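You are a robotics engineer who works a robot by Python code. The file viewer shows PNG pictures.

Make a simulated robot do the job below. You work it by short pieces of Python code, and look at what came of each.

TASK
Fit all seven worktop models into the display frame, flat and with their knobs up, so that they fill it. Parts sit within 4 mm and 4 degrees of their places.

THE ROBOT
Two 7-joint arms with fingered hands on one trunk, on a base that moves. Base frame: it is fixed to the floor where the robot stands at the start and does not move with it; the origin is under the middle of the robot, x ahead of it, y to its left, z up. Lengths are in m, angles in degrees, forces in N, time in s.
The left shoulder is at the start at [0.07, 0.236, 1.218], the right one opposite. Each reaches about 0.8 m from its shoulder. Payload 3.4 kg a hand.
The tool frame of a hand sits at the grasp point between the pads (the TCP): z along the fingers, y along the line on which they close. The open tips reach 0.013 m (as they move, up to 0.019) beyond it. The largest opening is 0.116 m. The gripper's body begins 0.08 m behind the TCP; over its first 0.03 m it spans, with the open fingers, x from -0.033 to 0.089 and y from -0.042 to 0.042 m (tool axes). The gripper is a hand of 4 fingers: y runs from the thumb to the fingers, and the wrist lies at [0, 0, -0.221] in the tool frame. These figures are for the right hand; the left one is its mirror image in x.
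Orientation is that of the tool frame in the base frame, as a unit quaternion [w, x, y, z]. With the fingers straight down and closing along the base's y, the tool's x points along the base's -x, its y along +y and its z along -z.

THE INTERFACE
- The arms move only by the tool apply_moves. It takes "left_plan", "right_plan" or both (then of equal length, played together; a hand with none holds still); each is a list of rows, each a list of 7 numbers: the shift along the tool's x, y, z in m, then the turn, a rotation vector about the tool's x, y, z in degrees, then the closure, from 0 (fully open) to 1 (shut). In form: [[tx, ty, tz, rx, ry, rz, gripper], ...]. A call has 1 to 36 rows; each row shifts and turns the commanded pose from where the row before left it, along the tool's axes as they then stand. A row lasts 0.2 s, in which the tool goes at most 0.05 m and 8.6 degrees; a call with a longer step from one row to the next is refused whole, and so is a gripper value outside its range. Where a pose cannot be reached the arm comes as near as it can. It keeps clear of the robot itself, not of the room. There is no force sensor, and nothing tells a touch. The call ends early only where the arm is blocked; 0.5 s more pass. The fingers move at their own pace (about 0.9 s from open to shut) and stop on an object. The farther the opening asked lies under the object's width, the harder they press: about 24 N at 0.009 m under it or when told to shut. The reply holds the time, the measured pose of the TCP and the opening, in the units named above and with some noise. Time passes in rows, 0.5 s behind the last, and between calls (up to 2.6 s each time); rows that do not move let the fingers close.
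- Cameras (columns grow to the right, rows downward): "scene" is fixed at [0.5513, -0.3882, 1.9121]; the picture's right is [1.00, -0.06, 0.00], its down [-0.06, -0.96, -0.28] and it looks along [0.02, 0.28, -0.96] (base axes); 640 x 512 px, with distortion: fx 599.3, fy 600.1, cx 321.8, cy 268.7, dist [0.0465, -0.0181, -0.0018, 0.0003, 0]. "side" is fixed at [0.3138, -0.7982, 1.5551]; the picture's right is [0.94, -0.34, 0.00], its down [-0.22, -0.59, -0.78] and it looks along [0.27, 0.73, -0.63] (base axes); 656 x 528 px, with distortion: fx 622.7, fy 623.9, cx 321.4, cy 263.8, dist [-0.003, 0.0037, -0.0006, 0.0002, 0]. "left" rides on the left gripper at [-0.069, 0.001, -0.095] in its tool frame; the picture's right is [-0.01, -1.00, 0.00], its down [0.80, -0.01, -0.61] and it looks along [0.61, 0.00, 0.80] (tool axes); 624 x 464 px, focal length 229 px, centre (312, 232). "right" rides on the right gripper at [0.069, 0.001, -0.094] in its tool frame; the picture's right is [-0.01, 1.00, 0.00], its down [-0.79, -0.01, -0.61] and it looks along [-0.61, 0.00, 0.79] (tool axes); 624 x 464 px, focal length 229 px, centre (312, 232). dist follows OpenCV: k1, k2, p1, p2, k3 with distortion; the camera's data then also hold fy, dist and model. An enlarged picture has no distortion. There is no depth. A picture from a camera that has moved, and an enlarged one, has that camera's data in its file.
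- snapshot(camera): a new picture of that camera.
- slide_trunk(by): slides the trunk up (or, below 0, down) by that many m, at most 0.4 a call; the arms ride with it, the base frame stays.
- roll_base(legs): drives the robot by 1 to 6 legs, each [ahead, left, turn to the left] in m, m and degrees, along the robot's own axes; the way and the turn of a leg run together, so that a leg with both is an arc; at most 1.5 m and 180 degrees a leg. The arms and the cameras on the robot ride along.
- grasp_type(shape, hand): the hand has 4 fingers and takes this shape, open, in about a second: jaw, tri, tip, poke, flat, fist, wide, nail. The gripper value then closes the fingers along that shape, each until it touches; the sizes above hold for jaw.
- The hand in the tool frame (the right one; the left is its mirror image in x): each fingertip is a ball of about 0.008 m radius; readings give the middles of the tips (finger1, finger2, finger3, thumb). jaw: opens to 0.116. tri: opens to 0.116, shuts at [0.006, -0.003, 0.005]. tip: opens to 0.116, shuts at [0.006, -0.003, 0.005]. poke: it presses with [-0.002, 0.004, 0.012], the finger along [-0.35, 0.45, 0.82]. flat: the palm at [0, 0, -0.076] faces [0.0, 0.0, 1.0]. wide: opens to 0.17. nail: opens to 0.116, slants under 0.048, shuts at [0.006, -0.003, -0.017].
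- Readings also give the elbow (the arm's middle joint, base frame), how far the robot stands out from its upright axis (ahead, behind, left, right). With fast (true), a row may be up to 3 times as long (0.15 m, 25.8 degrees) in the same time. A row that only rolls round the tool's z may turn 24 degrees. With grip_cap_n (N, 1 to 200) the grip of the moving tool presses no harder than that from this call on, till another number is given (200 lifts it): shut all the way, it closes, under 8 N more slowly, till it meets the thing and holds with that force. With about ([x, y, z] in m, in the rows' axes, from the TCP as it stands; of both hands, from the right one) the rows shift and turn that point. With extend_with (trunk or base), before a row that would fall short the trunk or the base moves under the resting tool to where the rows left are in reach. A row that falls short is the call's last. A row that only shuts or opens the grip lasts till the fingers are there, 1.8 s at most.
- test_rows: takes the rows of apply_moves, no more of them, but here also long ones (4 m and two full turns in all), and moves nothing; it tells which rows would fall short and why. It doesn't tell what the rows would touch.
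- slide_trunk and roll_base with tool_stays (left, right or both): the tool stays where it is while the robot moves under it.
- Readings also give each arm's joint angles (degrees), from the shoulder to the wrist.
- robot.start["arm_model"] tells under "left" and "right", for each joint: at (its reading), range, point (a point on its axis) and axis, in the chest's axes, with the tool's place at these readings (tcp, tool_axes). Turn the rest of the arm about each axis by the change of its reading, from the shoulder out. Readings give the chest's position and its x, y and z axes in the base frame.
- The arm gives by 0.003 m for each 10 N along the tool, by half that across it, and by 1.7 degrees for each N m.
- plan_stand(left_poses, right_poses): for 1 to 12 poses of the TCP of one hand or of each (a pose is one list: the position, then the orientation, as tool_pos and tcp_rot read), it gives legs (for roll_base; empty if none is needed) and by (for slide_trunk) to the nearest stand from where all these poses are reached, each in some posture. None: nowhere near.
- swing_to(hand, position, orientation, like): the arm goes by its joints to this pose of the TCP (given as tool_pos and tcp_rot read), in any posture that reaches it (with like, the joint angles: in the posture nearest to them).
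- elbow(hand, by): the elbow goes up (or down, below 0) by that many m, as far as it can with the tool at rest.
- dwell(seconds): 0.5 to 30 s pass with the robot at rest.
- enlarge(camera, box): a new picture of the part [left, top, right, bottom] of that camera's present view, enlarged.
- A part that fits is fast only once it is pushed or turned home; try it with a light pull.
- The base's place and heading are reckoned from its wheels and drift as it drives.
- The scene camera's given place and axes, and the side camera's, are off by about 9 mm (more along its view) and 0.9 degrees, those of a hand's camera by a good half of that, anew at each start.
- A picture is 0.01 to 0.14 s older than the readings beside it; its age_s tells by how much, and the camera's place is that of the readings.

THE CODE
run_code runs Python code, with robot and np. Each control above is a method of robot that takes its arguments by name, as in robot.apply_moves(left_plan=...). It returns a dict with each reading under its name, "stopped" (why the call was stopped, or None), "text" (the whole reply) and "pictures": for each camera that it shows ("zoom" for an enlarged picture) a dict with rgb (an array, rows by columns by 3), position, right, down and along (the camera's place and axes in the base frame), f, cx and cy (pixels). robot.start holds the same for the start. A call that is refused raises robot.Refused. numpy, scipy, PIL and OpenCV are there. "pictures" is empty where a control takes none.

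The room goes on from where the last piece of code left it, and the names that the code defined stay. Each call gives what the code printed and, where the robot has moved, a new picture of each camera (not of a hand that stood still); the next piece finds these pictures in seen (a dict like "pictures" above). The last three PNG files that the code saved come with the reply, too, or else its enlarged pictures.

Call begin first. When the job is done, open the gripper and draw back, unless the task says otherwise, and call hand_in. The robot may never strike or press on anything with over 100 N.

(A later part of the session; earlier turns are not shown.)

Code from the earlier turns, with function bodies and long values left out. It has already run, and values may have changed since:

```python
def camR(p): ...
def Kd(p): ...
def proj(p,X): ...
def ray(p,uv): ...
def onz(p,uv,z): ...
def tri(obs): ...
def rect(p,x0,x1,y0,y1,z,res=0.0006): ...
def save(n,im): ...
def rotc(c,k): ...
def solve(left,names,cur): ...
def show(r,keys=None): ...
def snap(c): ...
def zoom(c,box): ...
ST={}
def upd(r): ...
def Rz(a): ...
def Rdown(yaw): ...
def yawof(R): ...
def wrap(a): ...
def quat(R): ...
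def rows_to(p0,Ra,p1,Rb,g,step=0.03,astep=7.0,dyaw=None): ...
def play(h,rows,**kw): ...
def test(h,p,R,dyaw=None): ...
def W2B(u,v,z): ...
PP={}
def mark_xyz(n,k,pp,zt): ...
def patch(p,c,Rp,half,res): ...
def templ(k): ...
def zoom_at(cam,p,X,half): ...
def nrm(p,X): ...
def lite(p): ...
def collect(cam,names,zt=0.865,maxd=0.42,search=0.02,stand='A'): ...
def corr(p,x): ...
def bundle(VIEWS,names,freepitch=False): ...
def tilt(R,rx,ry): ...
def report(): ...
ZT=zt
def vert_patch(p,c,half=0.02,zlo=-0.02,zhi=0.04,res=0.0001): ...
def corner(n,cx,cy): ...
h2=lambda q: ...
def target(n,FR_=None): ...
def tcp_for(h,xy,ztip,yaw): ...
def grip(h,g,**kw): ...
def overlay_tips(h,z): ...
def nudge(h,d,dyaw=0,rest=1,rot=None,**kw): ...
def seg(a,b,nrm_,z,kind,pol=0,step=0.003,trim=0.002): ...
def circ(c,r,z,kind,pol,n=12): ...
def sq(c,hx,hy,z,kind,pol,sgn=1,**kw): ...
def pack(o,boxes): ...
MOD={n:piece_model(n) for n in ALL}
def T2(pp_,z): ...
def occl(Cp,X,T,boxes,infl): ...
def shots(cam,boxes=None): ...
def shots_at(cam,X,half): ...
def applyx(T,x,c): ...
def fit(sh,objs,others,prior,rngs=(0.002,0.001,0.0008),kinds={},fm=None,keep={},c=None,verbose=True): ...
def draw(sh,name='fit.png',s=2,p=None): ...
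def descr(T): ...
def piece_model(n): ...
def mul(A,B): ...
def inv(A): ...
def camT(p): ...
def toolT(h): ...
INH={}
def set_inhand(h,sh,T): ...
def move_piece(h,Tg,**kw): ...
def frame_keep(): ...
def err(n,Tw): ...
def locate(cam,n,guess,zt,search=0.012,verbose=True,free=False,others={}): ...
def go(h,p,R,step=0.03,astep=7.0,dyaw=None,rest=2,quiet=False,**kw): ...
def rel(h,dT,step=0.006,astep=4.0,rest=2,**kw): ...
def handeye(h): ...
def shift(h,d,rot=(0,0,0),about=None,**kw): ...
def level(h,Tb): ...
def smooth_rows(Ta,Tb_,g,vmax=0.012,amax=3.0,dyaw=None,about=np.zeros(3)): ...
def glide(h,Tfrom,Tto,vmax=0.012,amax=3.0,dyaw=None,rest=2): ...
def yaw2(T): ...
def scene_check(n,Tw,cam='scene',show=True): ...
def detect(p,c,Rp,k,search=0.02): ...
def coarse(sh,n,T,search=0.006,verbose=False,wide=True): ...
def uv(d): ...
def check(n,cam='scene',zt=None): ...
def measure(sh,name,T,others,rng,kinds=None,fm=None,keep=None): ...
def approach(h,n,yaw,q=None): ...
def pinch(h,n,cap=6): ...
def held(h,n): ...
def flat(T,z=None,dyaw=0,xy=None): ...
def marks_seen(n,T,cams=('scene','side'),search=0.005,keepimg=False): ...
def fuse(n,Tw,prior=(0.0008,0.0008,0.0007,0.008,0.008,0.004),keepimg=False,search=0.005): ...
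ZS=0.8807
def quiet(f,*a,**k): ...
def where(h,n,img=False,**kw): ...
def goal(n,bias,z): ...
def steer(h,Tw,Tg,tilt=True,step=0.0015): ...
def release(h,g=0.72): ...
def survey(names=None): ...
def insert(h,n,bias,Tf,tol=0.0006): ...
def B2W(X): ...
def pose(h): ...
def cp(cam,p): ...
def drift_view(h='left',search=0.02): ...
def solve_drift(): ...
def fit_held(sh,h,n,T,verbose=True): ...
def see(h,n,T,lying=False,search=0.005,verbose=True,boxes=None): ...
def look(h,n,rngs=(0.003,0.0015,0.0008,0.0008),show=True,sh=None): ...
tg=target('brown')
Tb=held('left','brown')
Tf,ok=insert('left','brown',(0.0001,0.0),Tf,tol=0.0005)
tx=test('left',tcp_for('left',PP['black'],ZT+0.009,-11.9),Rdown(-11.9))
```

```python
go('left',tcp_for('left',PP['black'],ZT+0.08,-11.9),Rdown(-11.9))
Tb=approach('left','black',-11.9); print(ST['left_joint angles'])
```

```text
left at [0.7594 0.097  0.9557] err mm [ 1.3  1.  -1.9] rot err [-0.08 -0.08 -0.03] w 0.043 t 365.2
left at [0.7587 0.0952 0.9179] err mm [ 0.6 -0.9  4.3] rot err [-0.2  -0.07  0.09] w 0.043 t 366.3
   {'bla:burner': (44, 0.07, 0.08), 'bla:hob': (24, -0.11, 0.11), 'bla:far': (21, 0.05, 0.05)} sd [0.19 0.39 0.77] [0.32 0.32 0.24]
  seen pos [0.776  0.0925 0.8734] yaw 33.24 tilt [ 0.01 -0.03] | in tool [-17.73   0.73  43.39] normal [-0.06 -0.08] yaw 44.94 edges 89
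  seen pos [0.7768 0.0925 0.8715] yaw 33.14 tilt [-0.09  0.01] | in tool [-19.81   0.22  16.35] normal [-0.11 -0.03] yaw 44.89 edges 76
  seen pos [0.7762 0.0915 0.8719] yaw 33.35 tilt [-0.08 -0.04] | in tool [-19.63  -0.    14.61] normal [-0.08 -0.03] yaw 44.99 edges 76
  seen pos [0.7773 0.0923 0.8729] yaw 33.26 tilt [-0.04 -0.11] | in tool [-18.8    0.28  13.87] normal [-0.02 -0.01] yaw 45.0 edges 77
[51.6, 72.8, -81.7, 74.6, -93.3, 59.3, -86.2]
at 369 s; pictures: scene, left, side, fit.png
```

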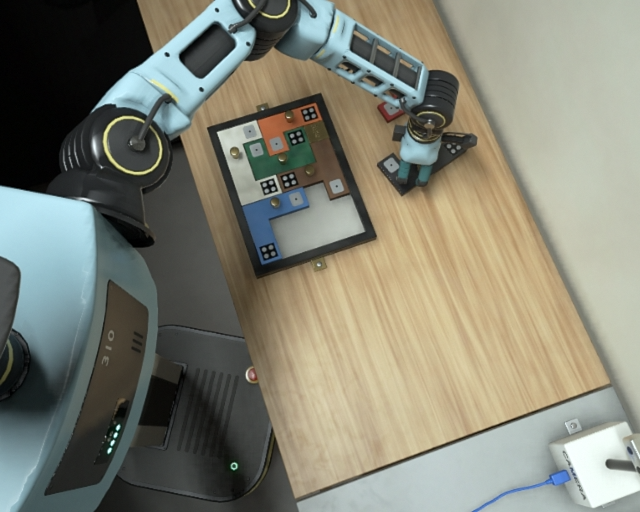

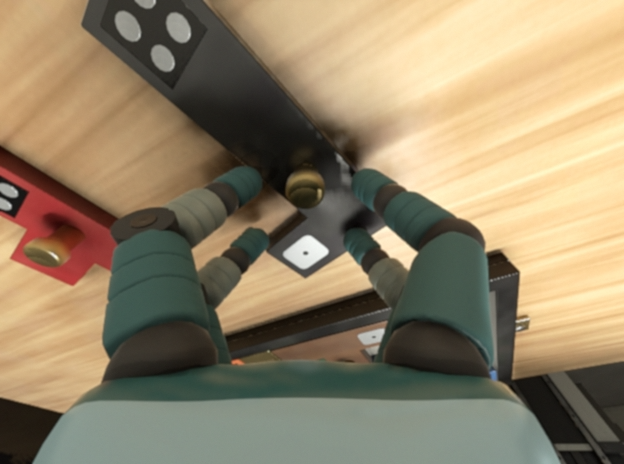

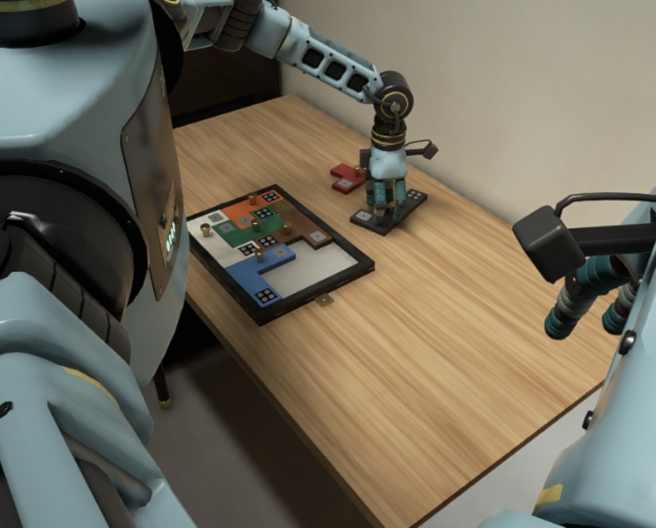

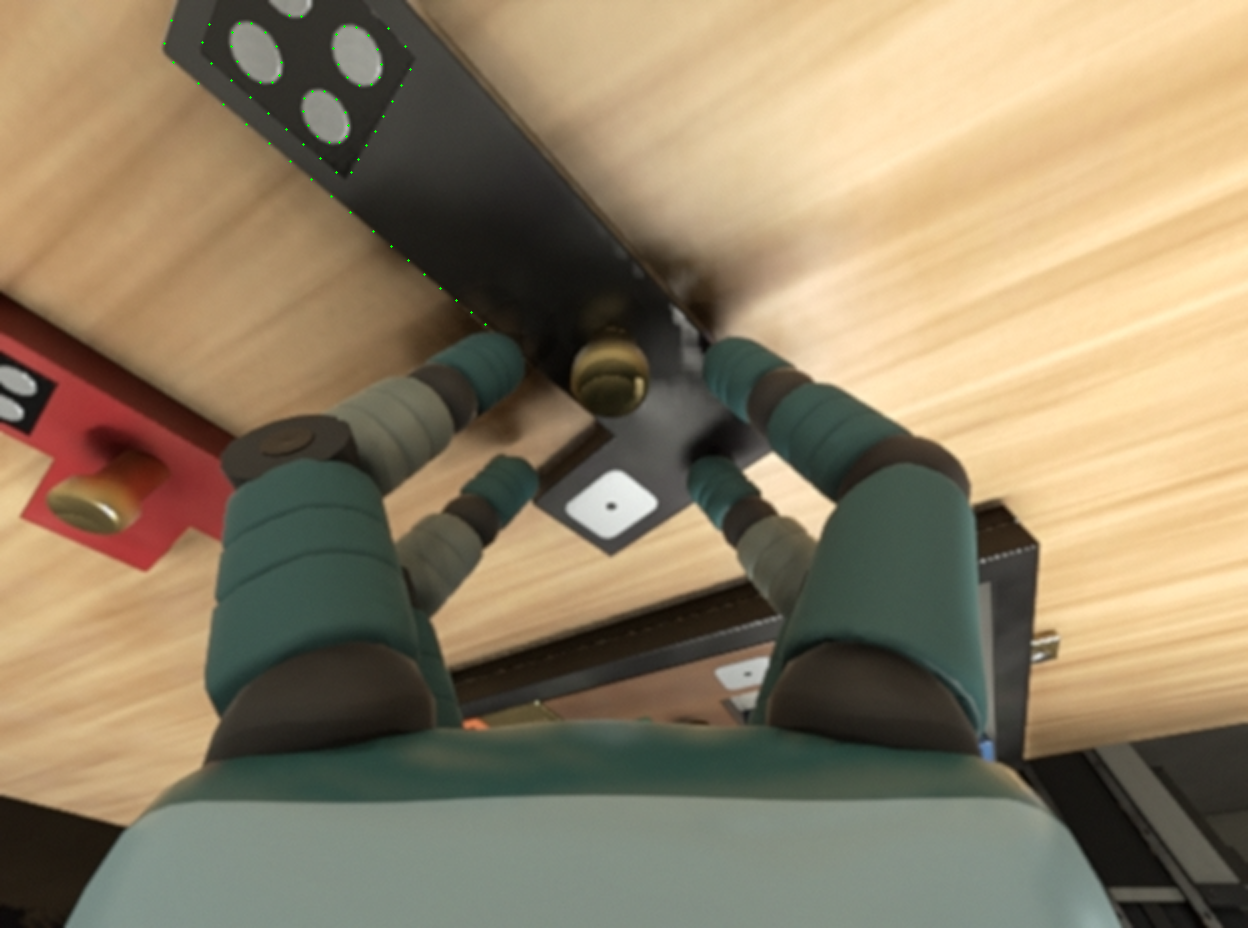

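```python
Tb=pinch('left','black')
shift('left',[0,0,0.010],step=0.003); Tb=held('left','black')
print(descr(fuse('black',Tb,prior=(0.001,0.001,0.0012,0.02,0.02,0.006))))
glide('left',Tb,flat(Tb,0.897),vmax=0.004,amax=1.5); Tb=held('left','black')
print(descr(fuse('black',Tb,prior=(0.001,0.001,0.0012,0.02,0.02,0.006))))
tg=target('black')
glide('left',Tb,T2([*W2B(0.29,-0.01,0)[:2],tg[2]],0.906),vmax=0.01); Tb=held('left','black')
glide('left',Tb,goal('black',(0,0),0.023),vmax=0.009); print(ST['left_joint angles'])
Tf=where('left','black',img=True)
```

```text
width 0.0061 [[-0.019, 0.0143, 0.0041], [0.0182, 0.0078, 0.0049], [0.019, -0.0052, 0.0055], [-0.0191, -0.013, 0.0049]]
   {'bla:burner': (36, 0.09, 0.09), 'bla:hob': (20, -0.09, 0.09), 'bla:far': (19, 0.01, 0.02), 'bla:near': (17, -0.01, 0.09)} sd [0.26 0.37 1.18] [0.92 0.79 0.29]
  seen pos [0.7771 0.0925 0.8837] yaw 33.20 tilt [-3.02 -4.35] | in tool [-19.31   0.03  12.26] normal [4.86 2.03] yaw 44.88 edges 92
0.0072 [[-0.0194, 0.0129, 0.0038], [0.019, 0.0088, 0.0039], [0.0185, -0.0046, 0.0049], [-0.0188, -0.0113, 0.0041]]
  seen pos [0.7771 0.0923 0.8928] yaw 33.13 tilt [-3.2  -4.33] | in tool [-19.3    0.05  12.21] normal [4.8 2.1] yaw 44.87 edges 92
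  fused [('scene', 0), ('side', 0), ('side', 1)] resid [ 0.04  0.04 -0.11 -0.03 -0.   -0.01]  black: off (u,v,z) mm [244.5   63.47  11.89] rot deg [-4.71 -2.29 16.75]
pos [0.7776 0.0925 0.8926] yaw 33.05 tilt [-3.32 -4.02]
  moved; width 0.0073 tcp [0.7637, 0.0885, 0.9111]
  seen pos [0.778  0.092  0.8971] yaw 33.03 tilt [-0.25 -0.89] | in tool [-19.64  -0.03  11.72] normal [5.68 2.28] yaw 44.78 edges 85
  fused [('scene', 0), ('side', 0), ('side', 1)] resid [ 0.07  0.04 -0.1  -0.03 -0.03 -0.01]  black: off (u,v,z) mm [244.6   63.07  16.22] rot deg [-0.65 -0.6  16.64]
pos [0.7778 0.0922 0.8969] yaw 32.87 tilt [-0.34 -0.82]
  moved; width 0.0073 tcp [0.7271, 0.0034, 0.9208]
  seen pos [ 0.7422 -0.0005  0.9062] yaw 15.93 tilt [-0.43 -0.97] | in tool [-19.73  -0.01  11.74] normal [7.01 2.17] yaw 44.57 edges 79
  moved; width 0.0056 tcp [0.5466, -0.0325, 0.9177]
[47.8, 89.5, -92.1, 132.7, -121.2, 66.3, -53.2]
  in tool [-19.95   0.6   12.65] slip mm [ 0.53  0.39 -0.91] deg [ 0.4 -2.5 -0.6] edges 81
  world shift mm [-0.85 -1.24 -0.04] deg [-0.01 -0.15  0.03]
  black: off (u,v,z) mm [ 0.42  1.11 20.46] rot deg [ 0.56 -2.54 -0.78]
  fused [('scene', 1), ('side', 0), ('side', 1)] resid [ 0.11  0.01 -0.1   0.05 -0.09 -0.  ]  black: off (u,v,z) mm [ 0.42  1.02 20.82] rot deg [ 0.68 -2.41 -0.82]
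at 386 s; pictures: scene, left, side, fit.png, scene.png, side.png
```

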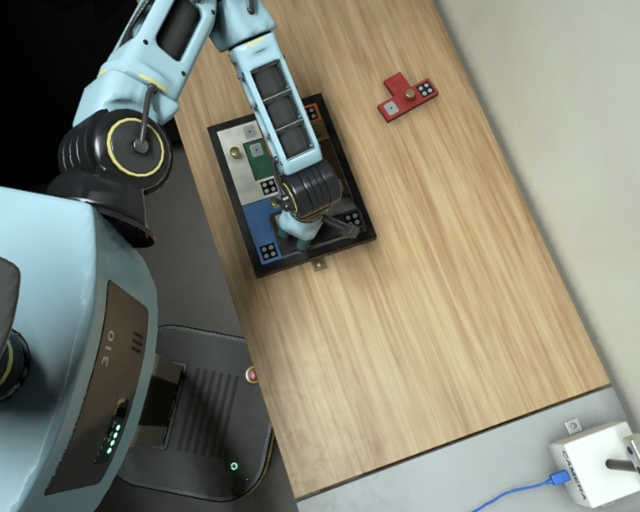

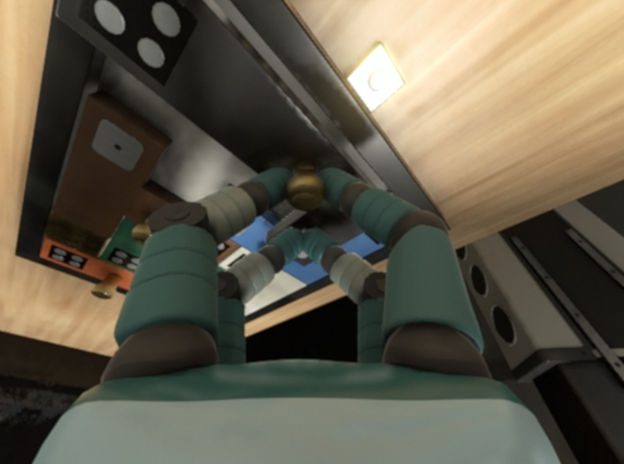

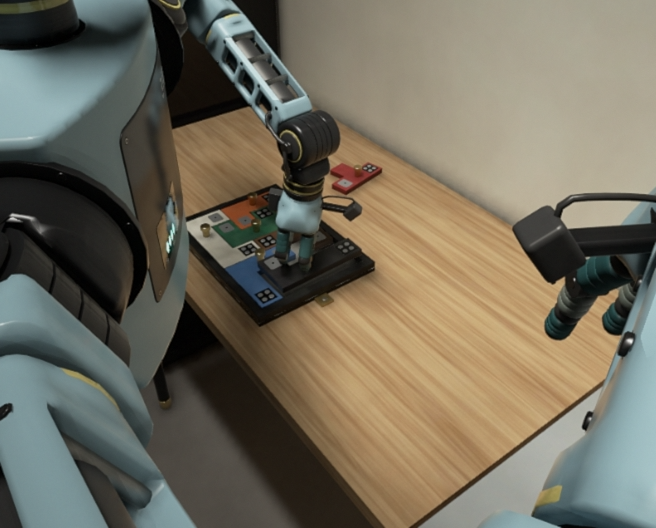

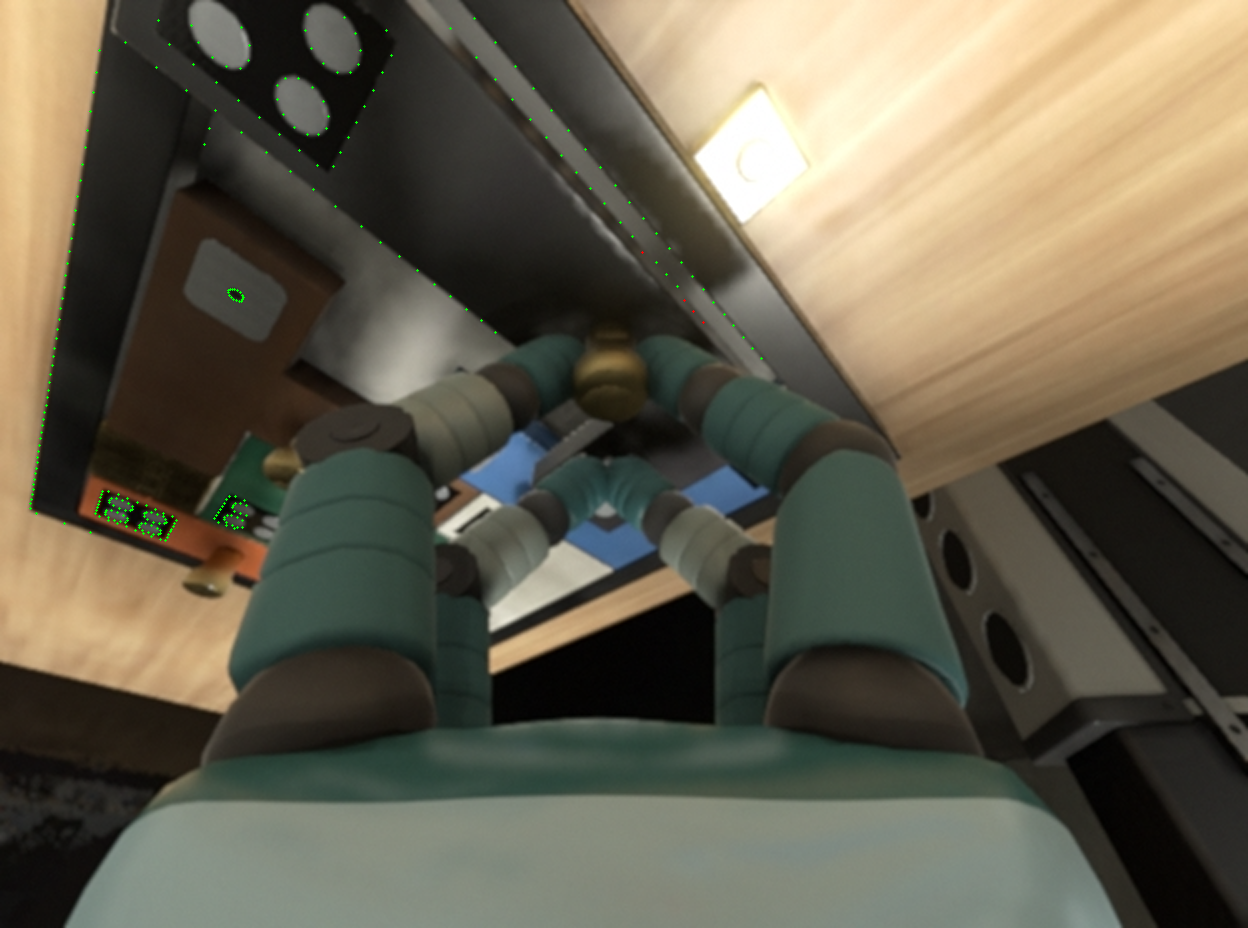

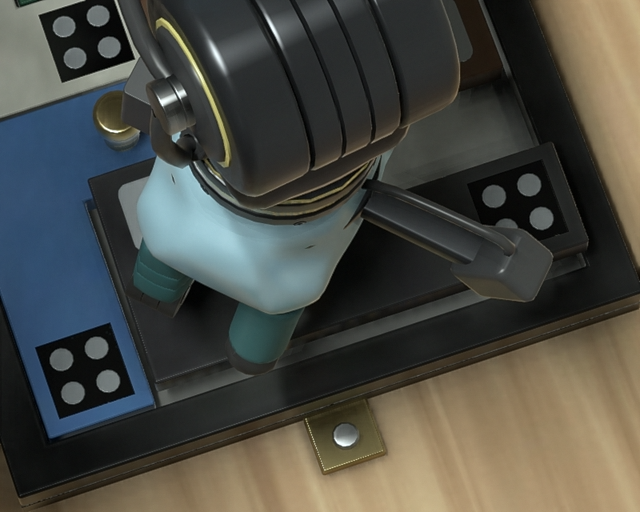

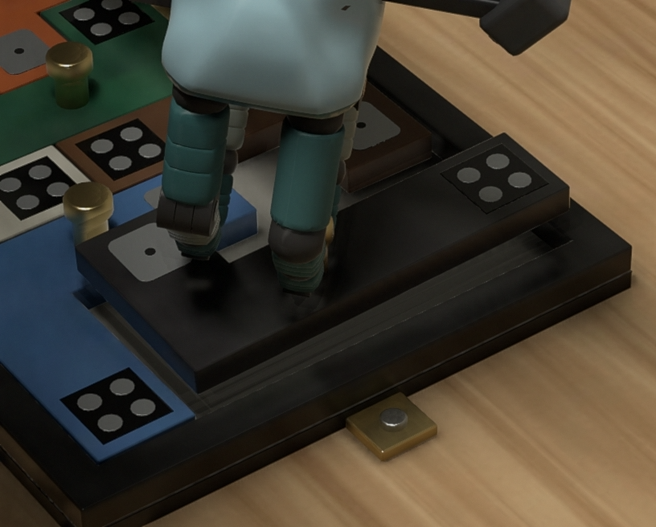

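```python
def where(h,n,img=False,**kw):
    assert ST[h+'_gripper_width']>0.003,'lost it'
    Tw,txt=quiet(look,h,n,show=img,**kw)
    print(''.join(l+'\n' for l in txt.splitlines() if any(w in l for w in('in tool','off (','few','world shift'))),end='')
    return fuse(n,Tw,keepimg=img,prior=(0.0008,0.0008,0.001,0.012,0.012,0.005))
def held(h,n):
    assert ST[h+'_gripper_width']>0.003,'lost it'
    Tb,Th,sh=see(h,n,None,verbose=False); INH[h]=Th; return Tb
Tf,ok=insert('left','black',(-0.0001,-0.0002),Tf,tol=0.0005); print(ok)
```

```text
in tool [-19.89   2.13  15.84] slip mm [ 0.69  1.47 -3.14] deg [ 1.79 -1.21 -0.59] edges 78
  world shift mm [-0.24 -1.36  0.95] deg [0.01 0.01 0.02]
  black: off (u,v,z) mm [ 0.35  2.45 12.03] rot deg [ 1.51 -1.63 -0.33]
  fused [('side', 0), ('side', 1)] resid [-0.01  0.03 -0.01  0.02]  black: off (u,v,z) mm [ 0.88  2.63 12.9 ] rot deg [ 1.69 -1.66 -0.36]
  in tool [-20.39   0.27  11.98] slip mm [-0.43 -1.97  3.81] deg [-2.07  0.67  0.68] edges 83
  world shift mm [ 0.06  0.03 -0.16] deg [-0.03  0.01 -0.07]
  black: off (u,v,z) mm [-1.11 -3.17 17.18] rot deg [-2.1   0.78  0.67]
  fused [('side', 0), ('side', 1)] resid [-0.01  0.03  0.01 -0.02]  black: off (u,v,z) mm [-1.05 -3.09 17.33] rot deg [-1.94  1.2   0.62]
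  in tool [-20.37   0.64  12.47] slip mm [ 0.18  0.33 -0.48] deg [-1.79  0.39  0.55] edges 90
  world shift mm [-0.58  0.26 -0.45] deg [-0.03 -0.09 -0.03]
  black: off (u,v,z) mm [ 0.25  0.15 13.73] rot deg [-2.12  0.01  0.73]
  fused [('side', 0), ('side', 1)] resid [-0.03  0.03  0.01 -0.01]  black: off (u,v,z) mm [ 0.62  0.2  14.11] rot deg [-1.92  0.35  0.68]
  in tool [-20.4    0.61  12.43] slip mm [ 0.01 -0.04  0.04] deg [-0.03  0.09  0.04] edges 90
  world shift mm [-0.29 -1.48  0.31] deg [ 0.03 -0.08  0.07]
  black: off (u,v,z) mm [-0.32 -0.45 14.52] rot deg [-0.42 -0.17 -0.11]
  fused [('scene', 1), ('side', 0), ('side', 1)] resid [ 0.12  0.02 -0.12  0.03 -0.11 -0.  ]  black: off (u,v,z) mm [-0.29 -0.64 14.99] rot deg [-0.26 -0.01 -0.1 ]
  in tool [-20.48  -0.06  11.03] slip mm [-0.27 -0.73  1.34] deg [-0.89  0.24  0.15] edges 90
  world shift mm [ 0.51  0.07 -1.07] deg [ 0.02  0.04 -0.08]
  black: off (u,v,z) mm [-0.16 -0.5   8.11] rot deg [-1.18 -0.01  0.2 ]
  fused [('scene', 1), ('side', 0), ('side', 1)] resid [ 0.07  0.06 -0.05  0.02 -0.1  -0.07]  black: off (u,v,z) mm [ 0.14 -0.12  7.88] rot deg [-1.07  0.48  0.27]
  in tool [-20.     3.47  18.8 ] slip mm [ 1.36  4.07 -7.4 ] deg [ 3.99 -1.95 -1.12] edges 83
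  world shift mm [-0.04 -0.82  0.06] deg [ 0.02 -0.01 -0.07]
  black: off (u,v,z) mm [ 0.75  2.79 -6.04] rot deg [ 2.7  -1.94 -0.89]
  fused [('scene', 1), ('side', 0), ('side', 1)] resid [ 0.3  -0.1  -0.47  0.13 -0.02  0.16]  black: off (u,v,z) mm [ 0.11  1.38 -3.25] rot deg [ 3.28 -2.19 -1.02]
False
at 396 s; pictures: scene, left, side, fit.png, scene.png, side.png
```

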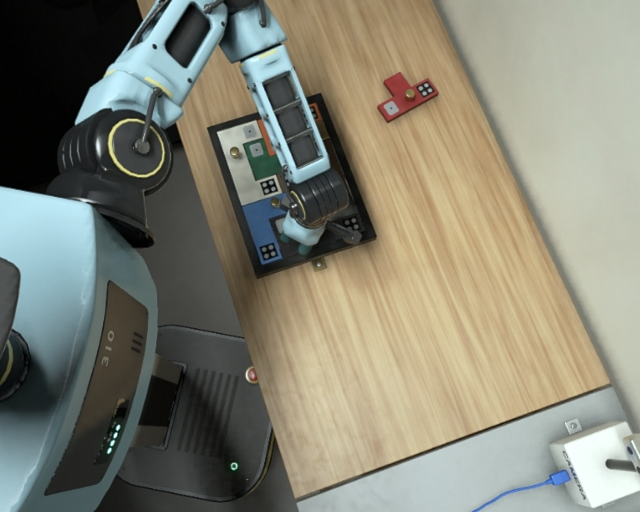

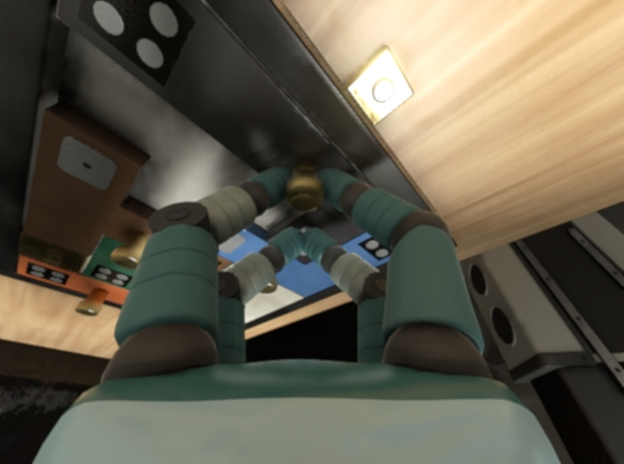

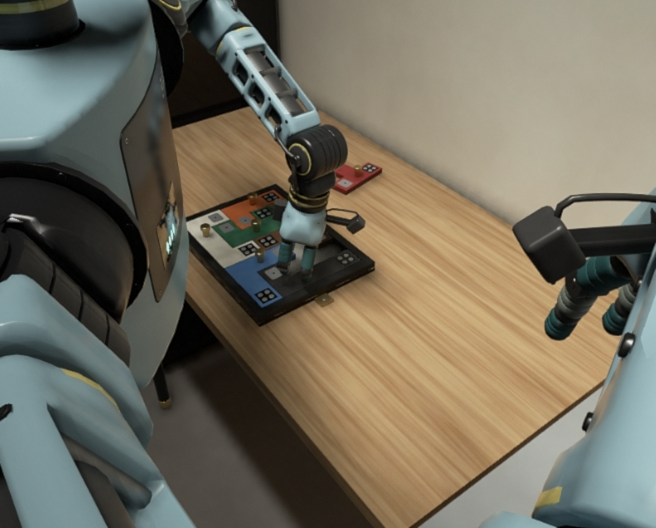

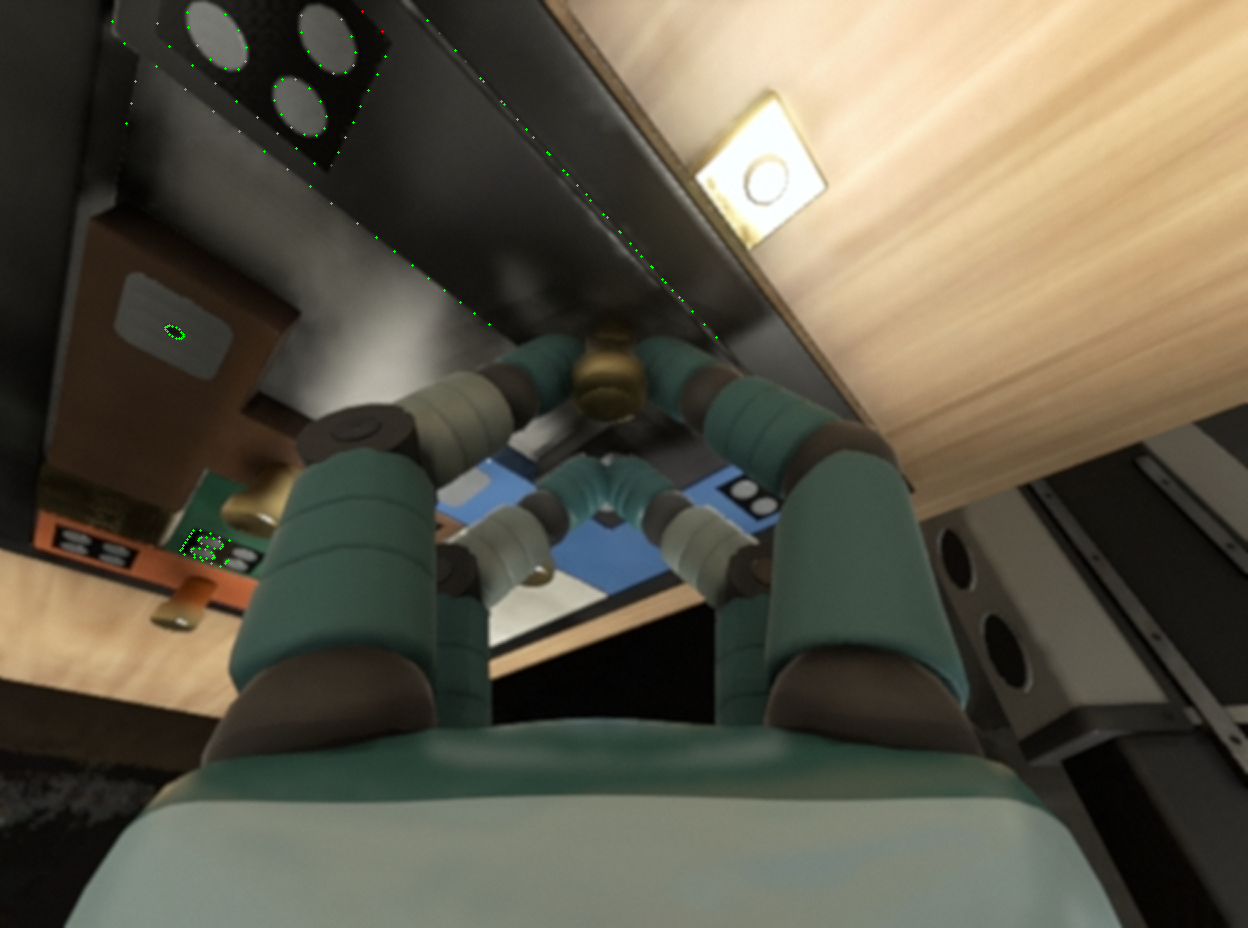

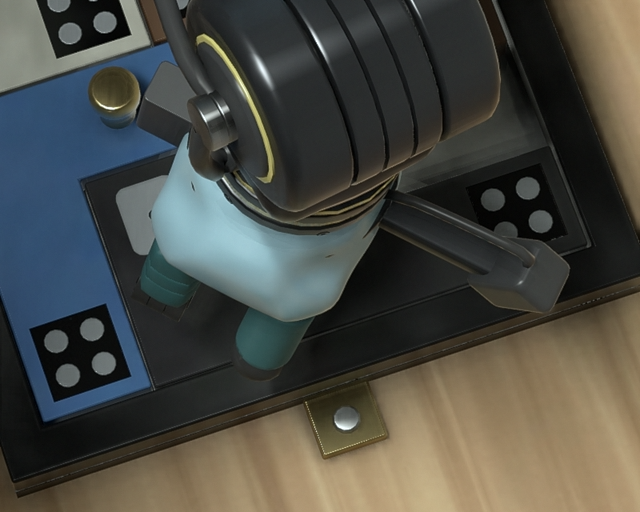

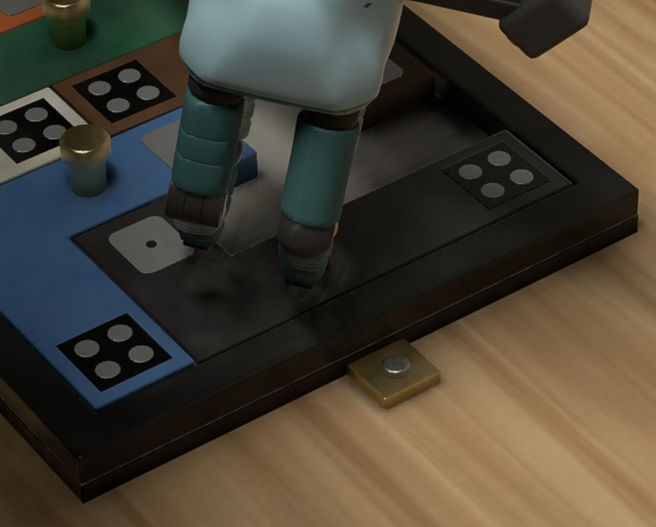

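```python
T=fuse('black',goal('black',(0,0),0),prior=(0.003,0.003,0.002,0.02,0.02,0.02)); d,rv=err('black',T)
assert abs(d[2])<0.002 and np.abs(d[:2]).max()<0.002
release('left')
go('left',W2B(0.27,0.22,0.99),Rdown(90),dyaw=119)
survey(['white','green','blue','orange','brown','black'])
grip('left',0.62)
go('left',W2B(0.30,0.22,1.10),Rdown(150),dyaw=60)
upd(robot.slide_trunk(by=-0.11)); print(ST['chest position'],ST['left_tool_pos'],ST['right_tool_pos'])
print(test('left',tcp_for('left',target('red'),ZS+0.009,196.2),Rdown(196.2),46))
tx=test('left',tcp_for('left',PP['red'],ZT+0.009,208.2),Rdown(208.2),58); print(tx)
save('scene.png',zoom('scene',[195,85,395,285])['rgb'])
```

```text
fused [('scene', 1), ('side', 0), ('side', 1)] resid [ 0.07  0.02 -0.04  0.01 -0.09 -0.01]  black: off (u,v,z) mm [-0.28 -0.75  0.34] rot deg [0.05 0.01 0.28]
  black: off (u,v,z) mm [-0.28 -0.75  0.34] rot deg [0.05 0.01 0.28]
  opened 0.0346 [[-0.0191, 0.0237, 0.0055], [0.0192, 0.024, 0.004], [0.0194, -0.0241, 0.0035], [-0.0179, -0.0266, 0.0052]]
left at [0.6599 0.2161 0.9894] err mm [ 1.   0.2 -0.6] rot err [-0.04  0.43  0.02] w 0.0322 t 405.3
  fused [('scene', 0), ('scene', 1), ('side', 0), ('side', 1)] resid [ 0.13  0.11  0.1  -0.01 -0.23 -0.11 -0.22 -0.02]  white: off (u,v,z) mm [-0.81  0.52 -0.12] rot deg [0.04 0.01 0.02]
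  fused [('scene', 0), ('scene', 1), ('side', 0), ('side', 1)] resid [ 0.14  0.07  0.1   0.03 -0.27 -0.1  -0.19 -0.02]  green: off (u,v,z) mm [-0.27 -0.13 -0.13] rot deg [-0.01 -0.02 -0.2 ]
  fused [('scene', 0), ('scene', 1), ('side', 0), ('side', 1)] resid [ 0.08  0.1   0.11 -0.   -0.2  -0.05 -0.17 -0.05]  blue: off (u,v,z) mm [-0.66  0.35 -0.07] rot deg [ 0.04 -0.03  0.35]
  fused [('scene', 0), ('scene', 1), ('side', 0), ('side', 1)] resid [ 0.11  0.04  0.07  0.04 -0.19 -0.08 -0.15 -0.02]  orange: off (u,v,z) mm [-0.31 -0.47 -0.14] rot deg [ 0.02 -0.03 -0.14]
  fused [('scene', 0), ('scene', 1), ('side', 0), ('side', 1)] resid [ 0.07  0.03  0.12  0.05 -0.2   0.   -0.16 -0.06]  brown: off (u,v,z) mm [-0.71  0.34  0.05] rot deg [-0.01 -0.01 -0.16]
  fused [('scene', 0), ('scene', 1), ('side', 0), ('side', 1)] resid [ 0.08  0.05  0.08  0.01 -0.19 -0.06 -0.11  0.03]  black: off (u,v,z) mm [-0.3  -0.47  0.03] rot deg [-0.01 -0.03  0.14]
width 0.0435 [[-0.0192, 0.03, 0.0053], [0.0189, 0.0303, 0.0035], [0.0189, -0.0302, 0.004], [-0.0193, -0.0303, 0.0053]]
left at [0.6877 0.2244 1.0989] err mm [-0.   0.2 -1.1] rot err [ 0.07  0.14 -0.15] w 0.0436 t 408.5
[0.2302, -0.2994, 1.2199] [0.6928, 0.2182, 0.9914] [0.5444, -0.6521, 1.1719]
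every row is in reach
left fingertips at the last pose, as now bent (base frame): [[0.6, -0.021, 0.888], [0.637, -0.01, 0.889], [0.62, 0.047, 0.889], [0.584, 0.037, 0.887]]
every row is in reach
left fingertips at the last pose, as now bent (base frame): [[0.786, 0.21, 0.881], [0.82, 0.228, 0.882], [0.792, 0.281, 0.882], [0.758, 0.264, 0.881]]
at 411 s; pictures: scene, right, left, side, scene.png
```

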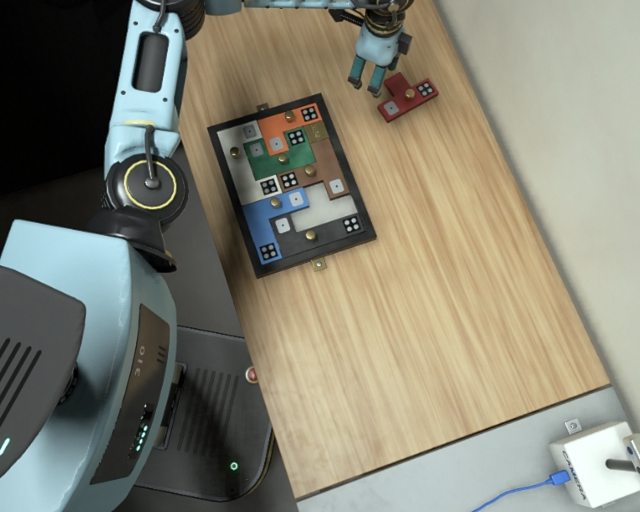

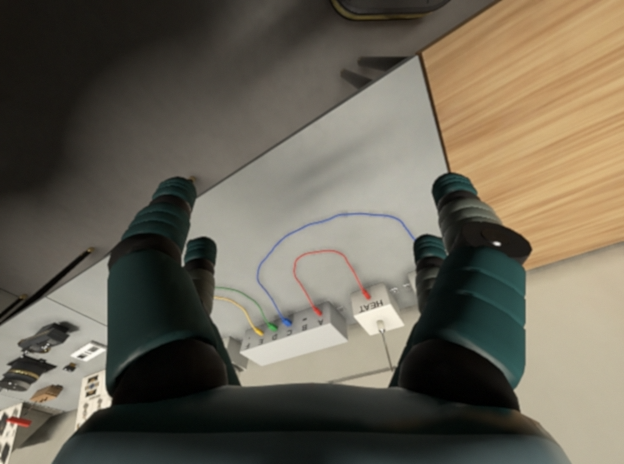

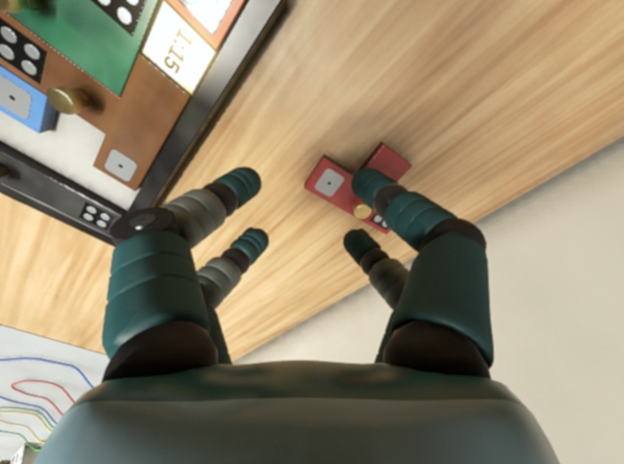

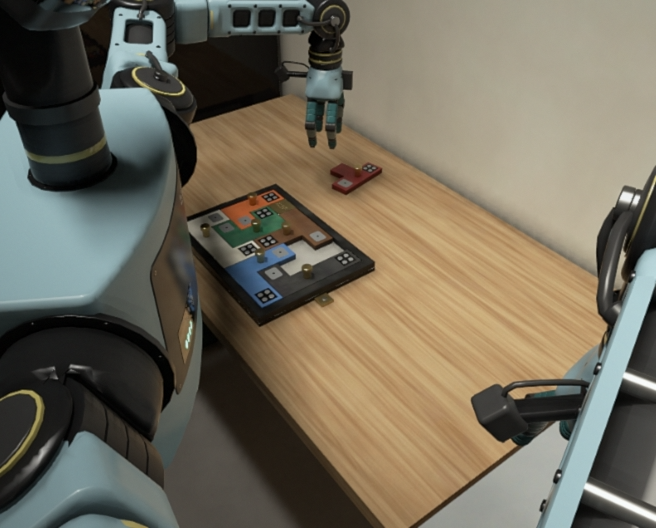

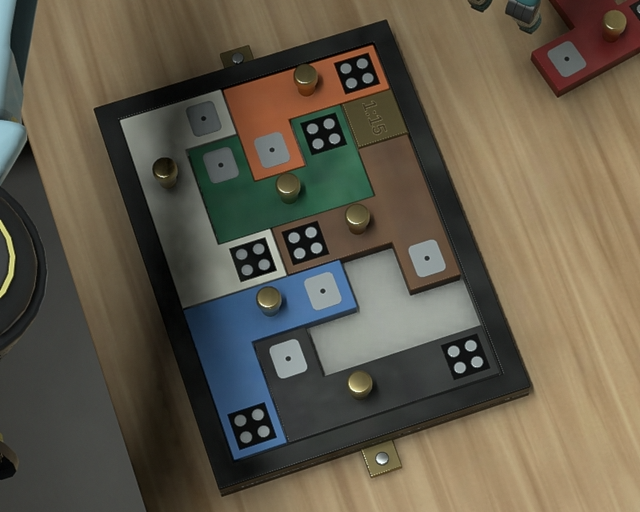

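```python
go('left',tcp_for('left',PP['red'],ZT+0.08,208.2),Rdown(208.2),dyaw=58.2)
Tb=approach('left','red',208.2); print(ST['left_joint angles'])
```

```text
left at [0.7822 0.2519 0.9563] err mm [-0.4 -0.3 -1.3] rot err [-0.15 -0.14  0.16] w 0.0436 t 413.1
left at [0.7828 0.2527 0.9134] err mm [ 0.3  0.5 -0.2] rot err [ 0.18 -0.06  0.05] w 0.0436 t 414.3
   {'red:dot': (16, 0.01, 0.02), 'red:far': (42, 0.0, 0.1)} sd [0.11 0.18 0.53] [0.33 0.34 0.29]
  seen pos [0.7652 0.2429 0.8717] yaw 27.99 tilt [-0.04 -0.03] | in tool [-20.41   0.36  40.98] normal [ 0.15 -0.22] yaw 179.72 edges 58
  seen pos [0.7664 0.2437 0.8729] yaw 28.08 tilt [-0.09 -0.  ] | in tool [-18.    -0.15  18.54] normal [ 0.32 -0.27] yaw 179.87 edges 63
  seen pos [0.7661 0.2439 0.8723] yaw 28.17 tilt [-0.16 -0.  ] | in tool [-19.23   0.06  13.14] normal [ 0.29 -0.28] yaw 179.89 edges 62
  seen pos [0.7654 0.2434 0.8732] yaw 28.21 tilt [-0.2   0.02] | in tool [-19.47  -0.16  13.72] normal [ 0.3  -0.35] yaw 179.93 edges 62
[58.7, 72.9, -68.1, 44.2, -90.4, 77.6, 101.4]
at 417 s; pictures: scene, left, side, fit.png
```

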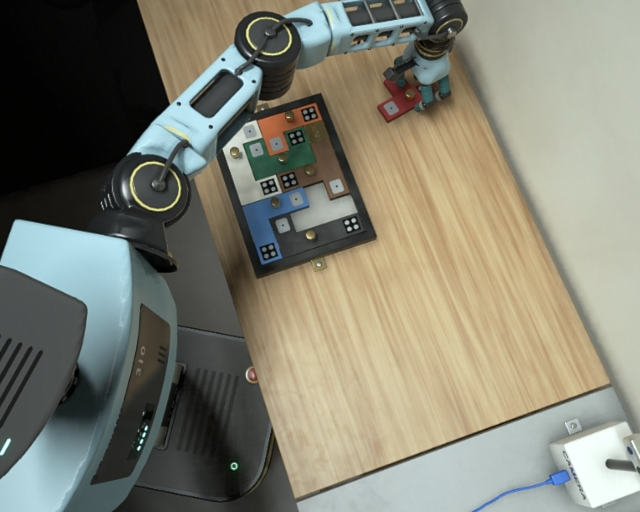

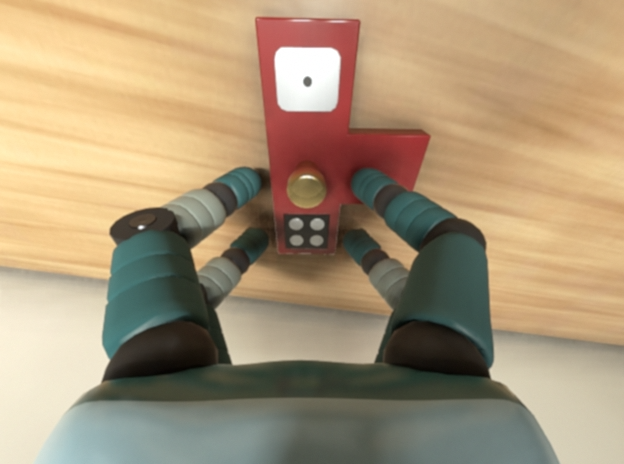

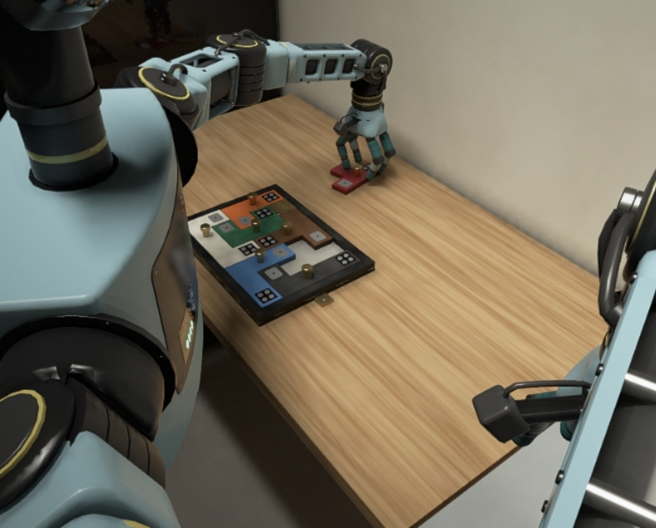

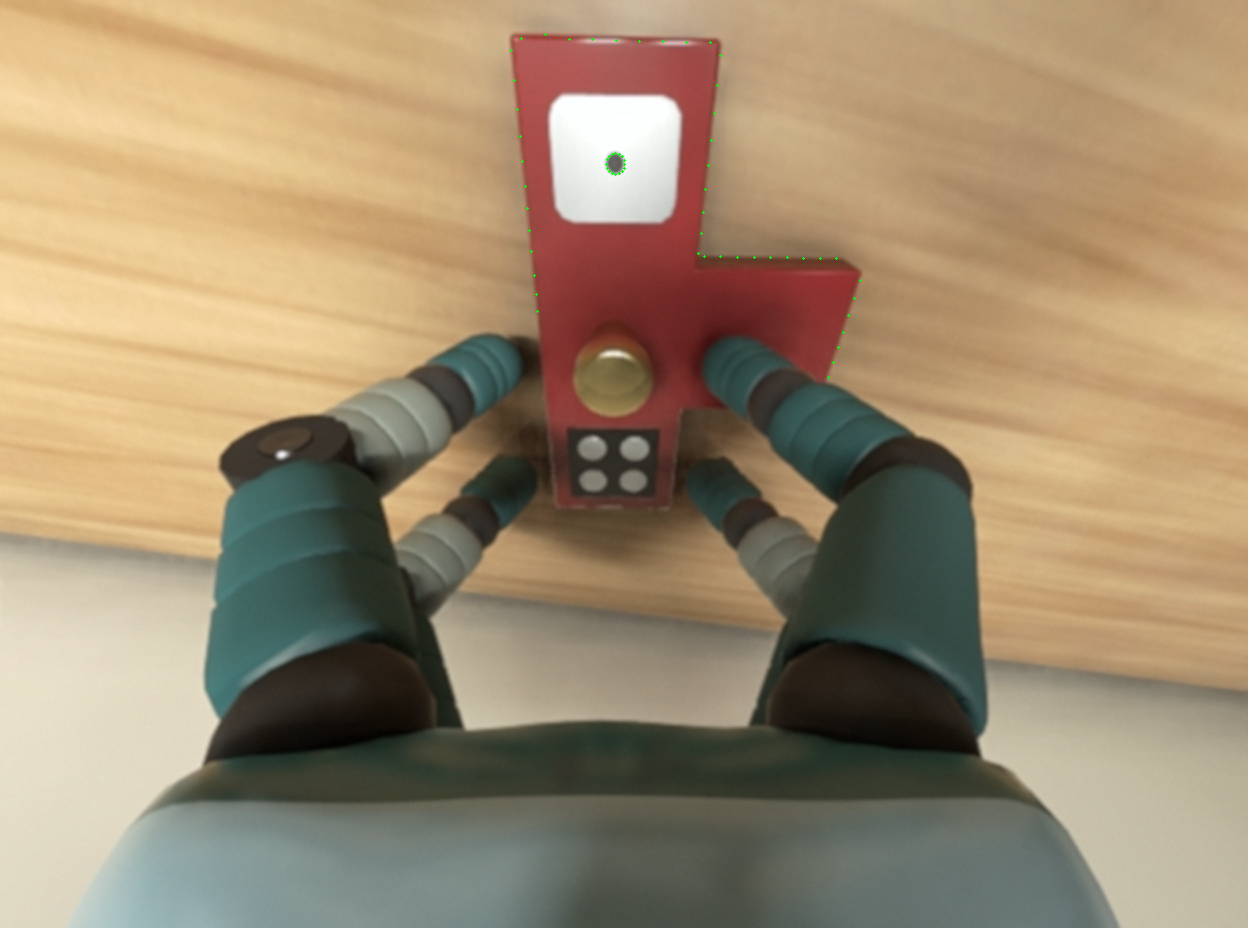

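```python
M=MOD['red']; ex=pack(sq((-0.04,0),0.011,0.013,-0.0001,'hob',-1,step=0.002,trim=0.0045),M['boxes'])
MOD['red']=dict(M,**{k:np.concatenate([M[k],ex[k]]) for k in('X','N','kind','pol')})
Tb,Th,sh=see('left','red',Tb,lying=True)
Tb=pinch('left','red')
shift('left',[0,0,0.008],step=0.003); Tb=held('left','red')
glide('left',Tb,flat(Tb,0.897),vmax=0.004,amax=1.5); Tb=held('left','red')
tg=target('red')
glide('left',Tb,T2([*W2B(0.29,0.044,0)[:2],tg[2]],0.905),vmax=0.01); Tb=held('left','red')
glide('left',Tb,goal('red',(0,0),0.021),vmax=0.008); print(ST['left_joint angles'])
Tf=where('left','red',img=True)
```

```text
{'red:dot': (16, -0.02, 0.02), 'red:far': (37, -0.1, 0.14), 'red:near': (9, -0.06, 0.06), 'red:hob': (32, 0.01, 0.03)} sd [0.09 0.17 0.36] [0.29 0.33 0.26]
  seen pos [0.7654 0.2434 0.8732] yaw 28.28 tilt [-0.23  0.02] | in tool [-19.48  -0.2   13.77] normal [ 0.31 -0.37] yaw 180.0 edges 94
width 0.0103 [[-0.0185, 0.0131, 0.0039], [0.0193, 0.0078, 0.0029], [0.0192, -0.0056, 0.0034], [-0.0192, -0.0139, 0.0039]]
   {'red:dot': (16, -0.02, 0.02), 'red:far': (37, -0.09, 0.13), 'red:near': (9, -0.01, 0.05), 'red:hob': (32, 0.01, 0.02)} sd [0.14 0.21 0.93] [0.58 1.58 0.31]
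  seen pos [0.7646 0.2425 0.8814] yaw 28.16 tilt [-1.97 -1.73] | in tool [-19.87   0.53  13.  ] normal [-0.34 -2.76] yaw 179.9 edges 94
0.0078 [[-0.0188, 0.012, 0.0042], [0.019, 0.0076, 0.0029], [0.0184, -0.0046, 0.0023], [-0.0191, -0.0134, 0.0046]]
  seen pos [0.7643 0.2413 0.8905] yaw 28.15 tilt [-2.03 -2.09] | in tool [-19.85   0.56  12.9 ] normal [-0.48 -2.86] yaw 179.88 edges 94
  moved; width 0.0078 tcp [0.7877, 0.2451, 0.909]
  seen pos [0.765  0.2434 0.8974] yaw 28.05 tilt [-0.14 -0.59] | in tool [-19.79   0.57  12.8 ] normal [-1.08 -3.11] yaw 179.93 edges 92
  moved; width 0.0078 tcp [0.7498, 0.0499, 0.9177]
  seen pos [0.7261 0.0499 0.9062] yaw 16.53 tilt [ 0.04 -0.85] | in tool [-19.89   0.66  11.88] normal [-2.3  -3.41] yaw -179.82 edges 84
  moved; width 0.0086 tcp [0.6124, 0.0155, 0.9106]
[50.4, 103.1, -71.5, 130.7, -97.1, 73.2, 150.0]
  in tool [-19.98   0.31  11.63] slip mm [-0.08  0.34  0.28] deg [2.08 0.7  0.1 ] edges 91
  world shift mm [-0.74  0.87 -0.73] deg [-0.22 -0.13 -0.04]
  red: off (u,v,z) mm [ 1.27  1.03 18.3 ] rot deg [ 2.39  0.46 -0.03]
  fused [('scene', 0), ('side', 0)] resid [ 0.09  0.01 -0.16  0.02]  red: off (u,v,z) mm [ 1.25  0.86 18.78] rot deg [ 2.39  0.62 -0.02]
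at 436 s; pictures: scene, left, side, fit.png, scene.png, side.png
```

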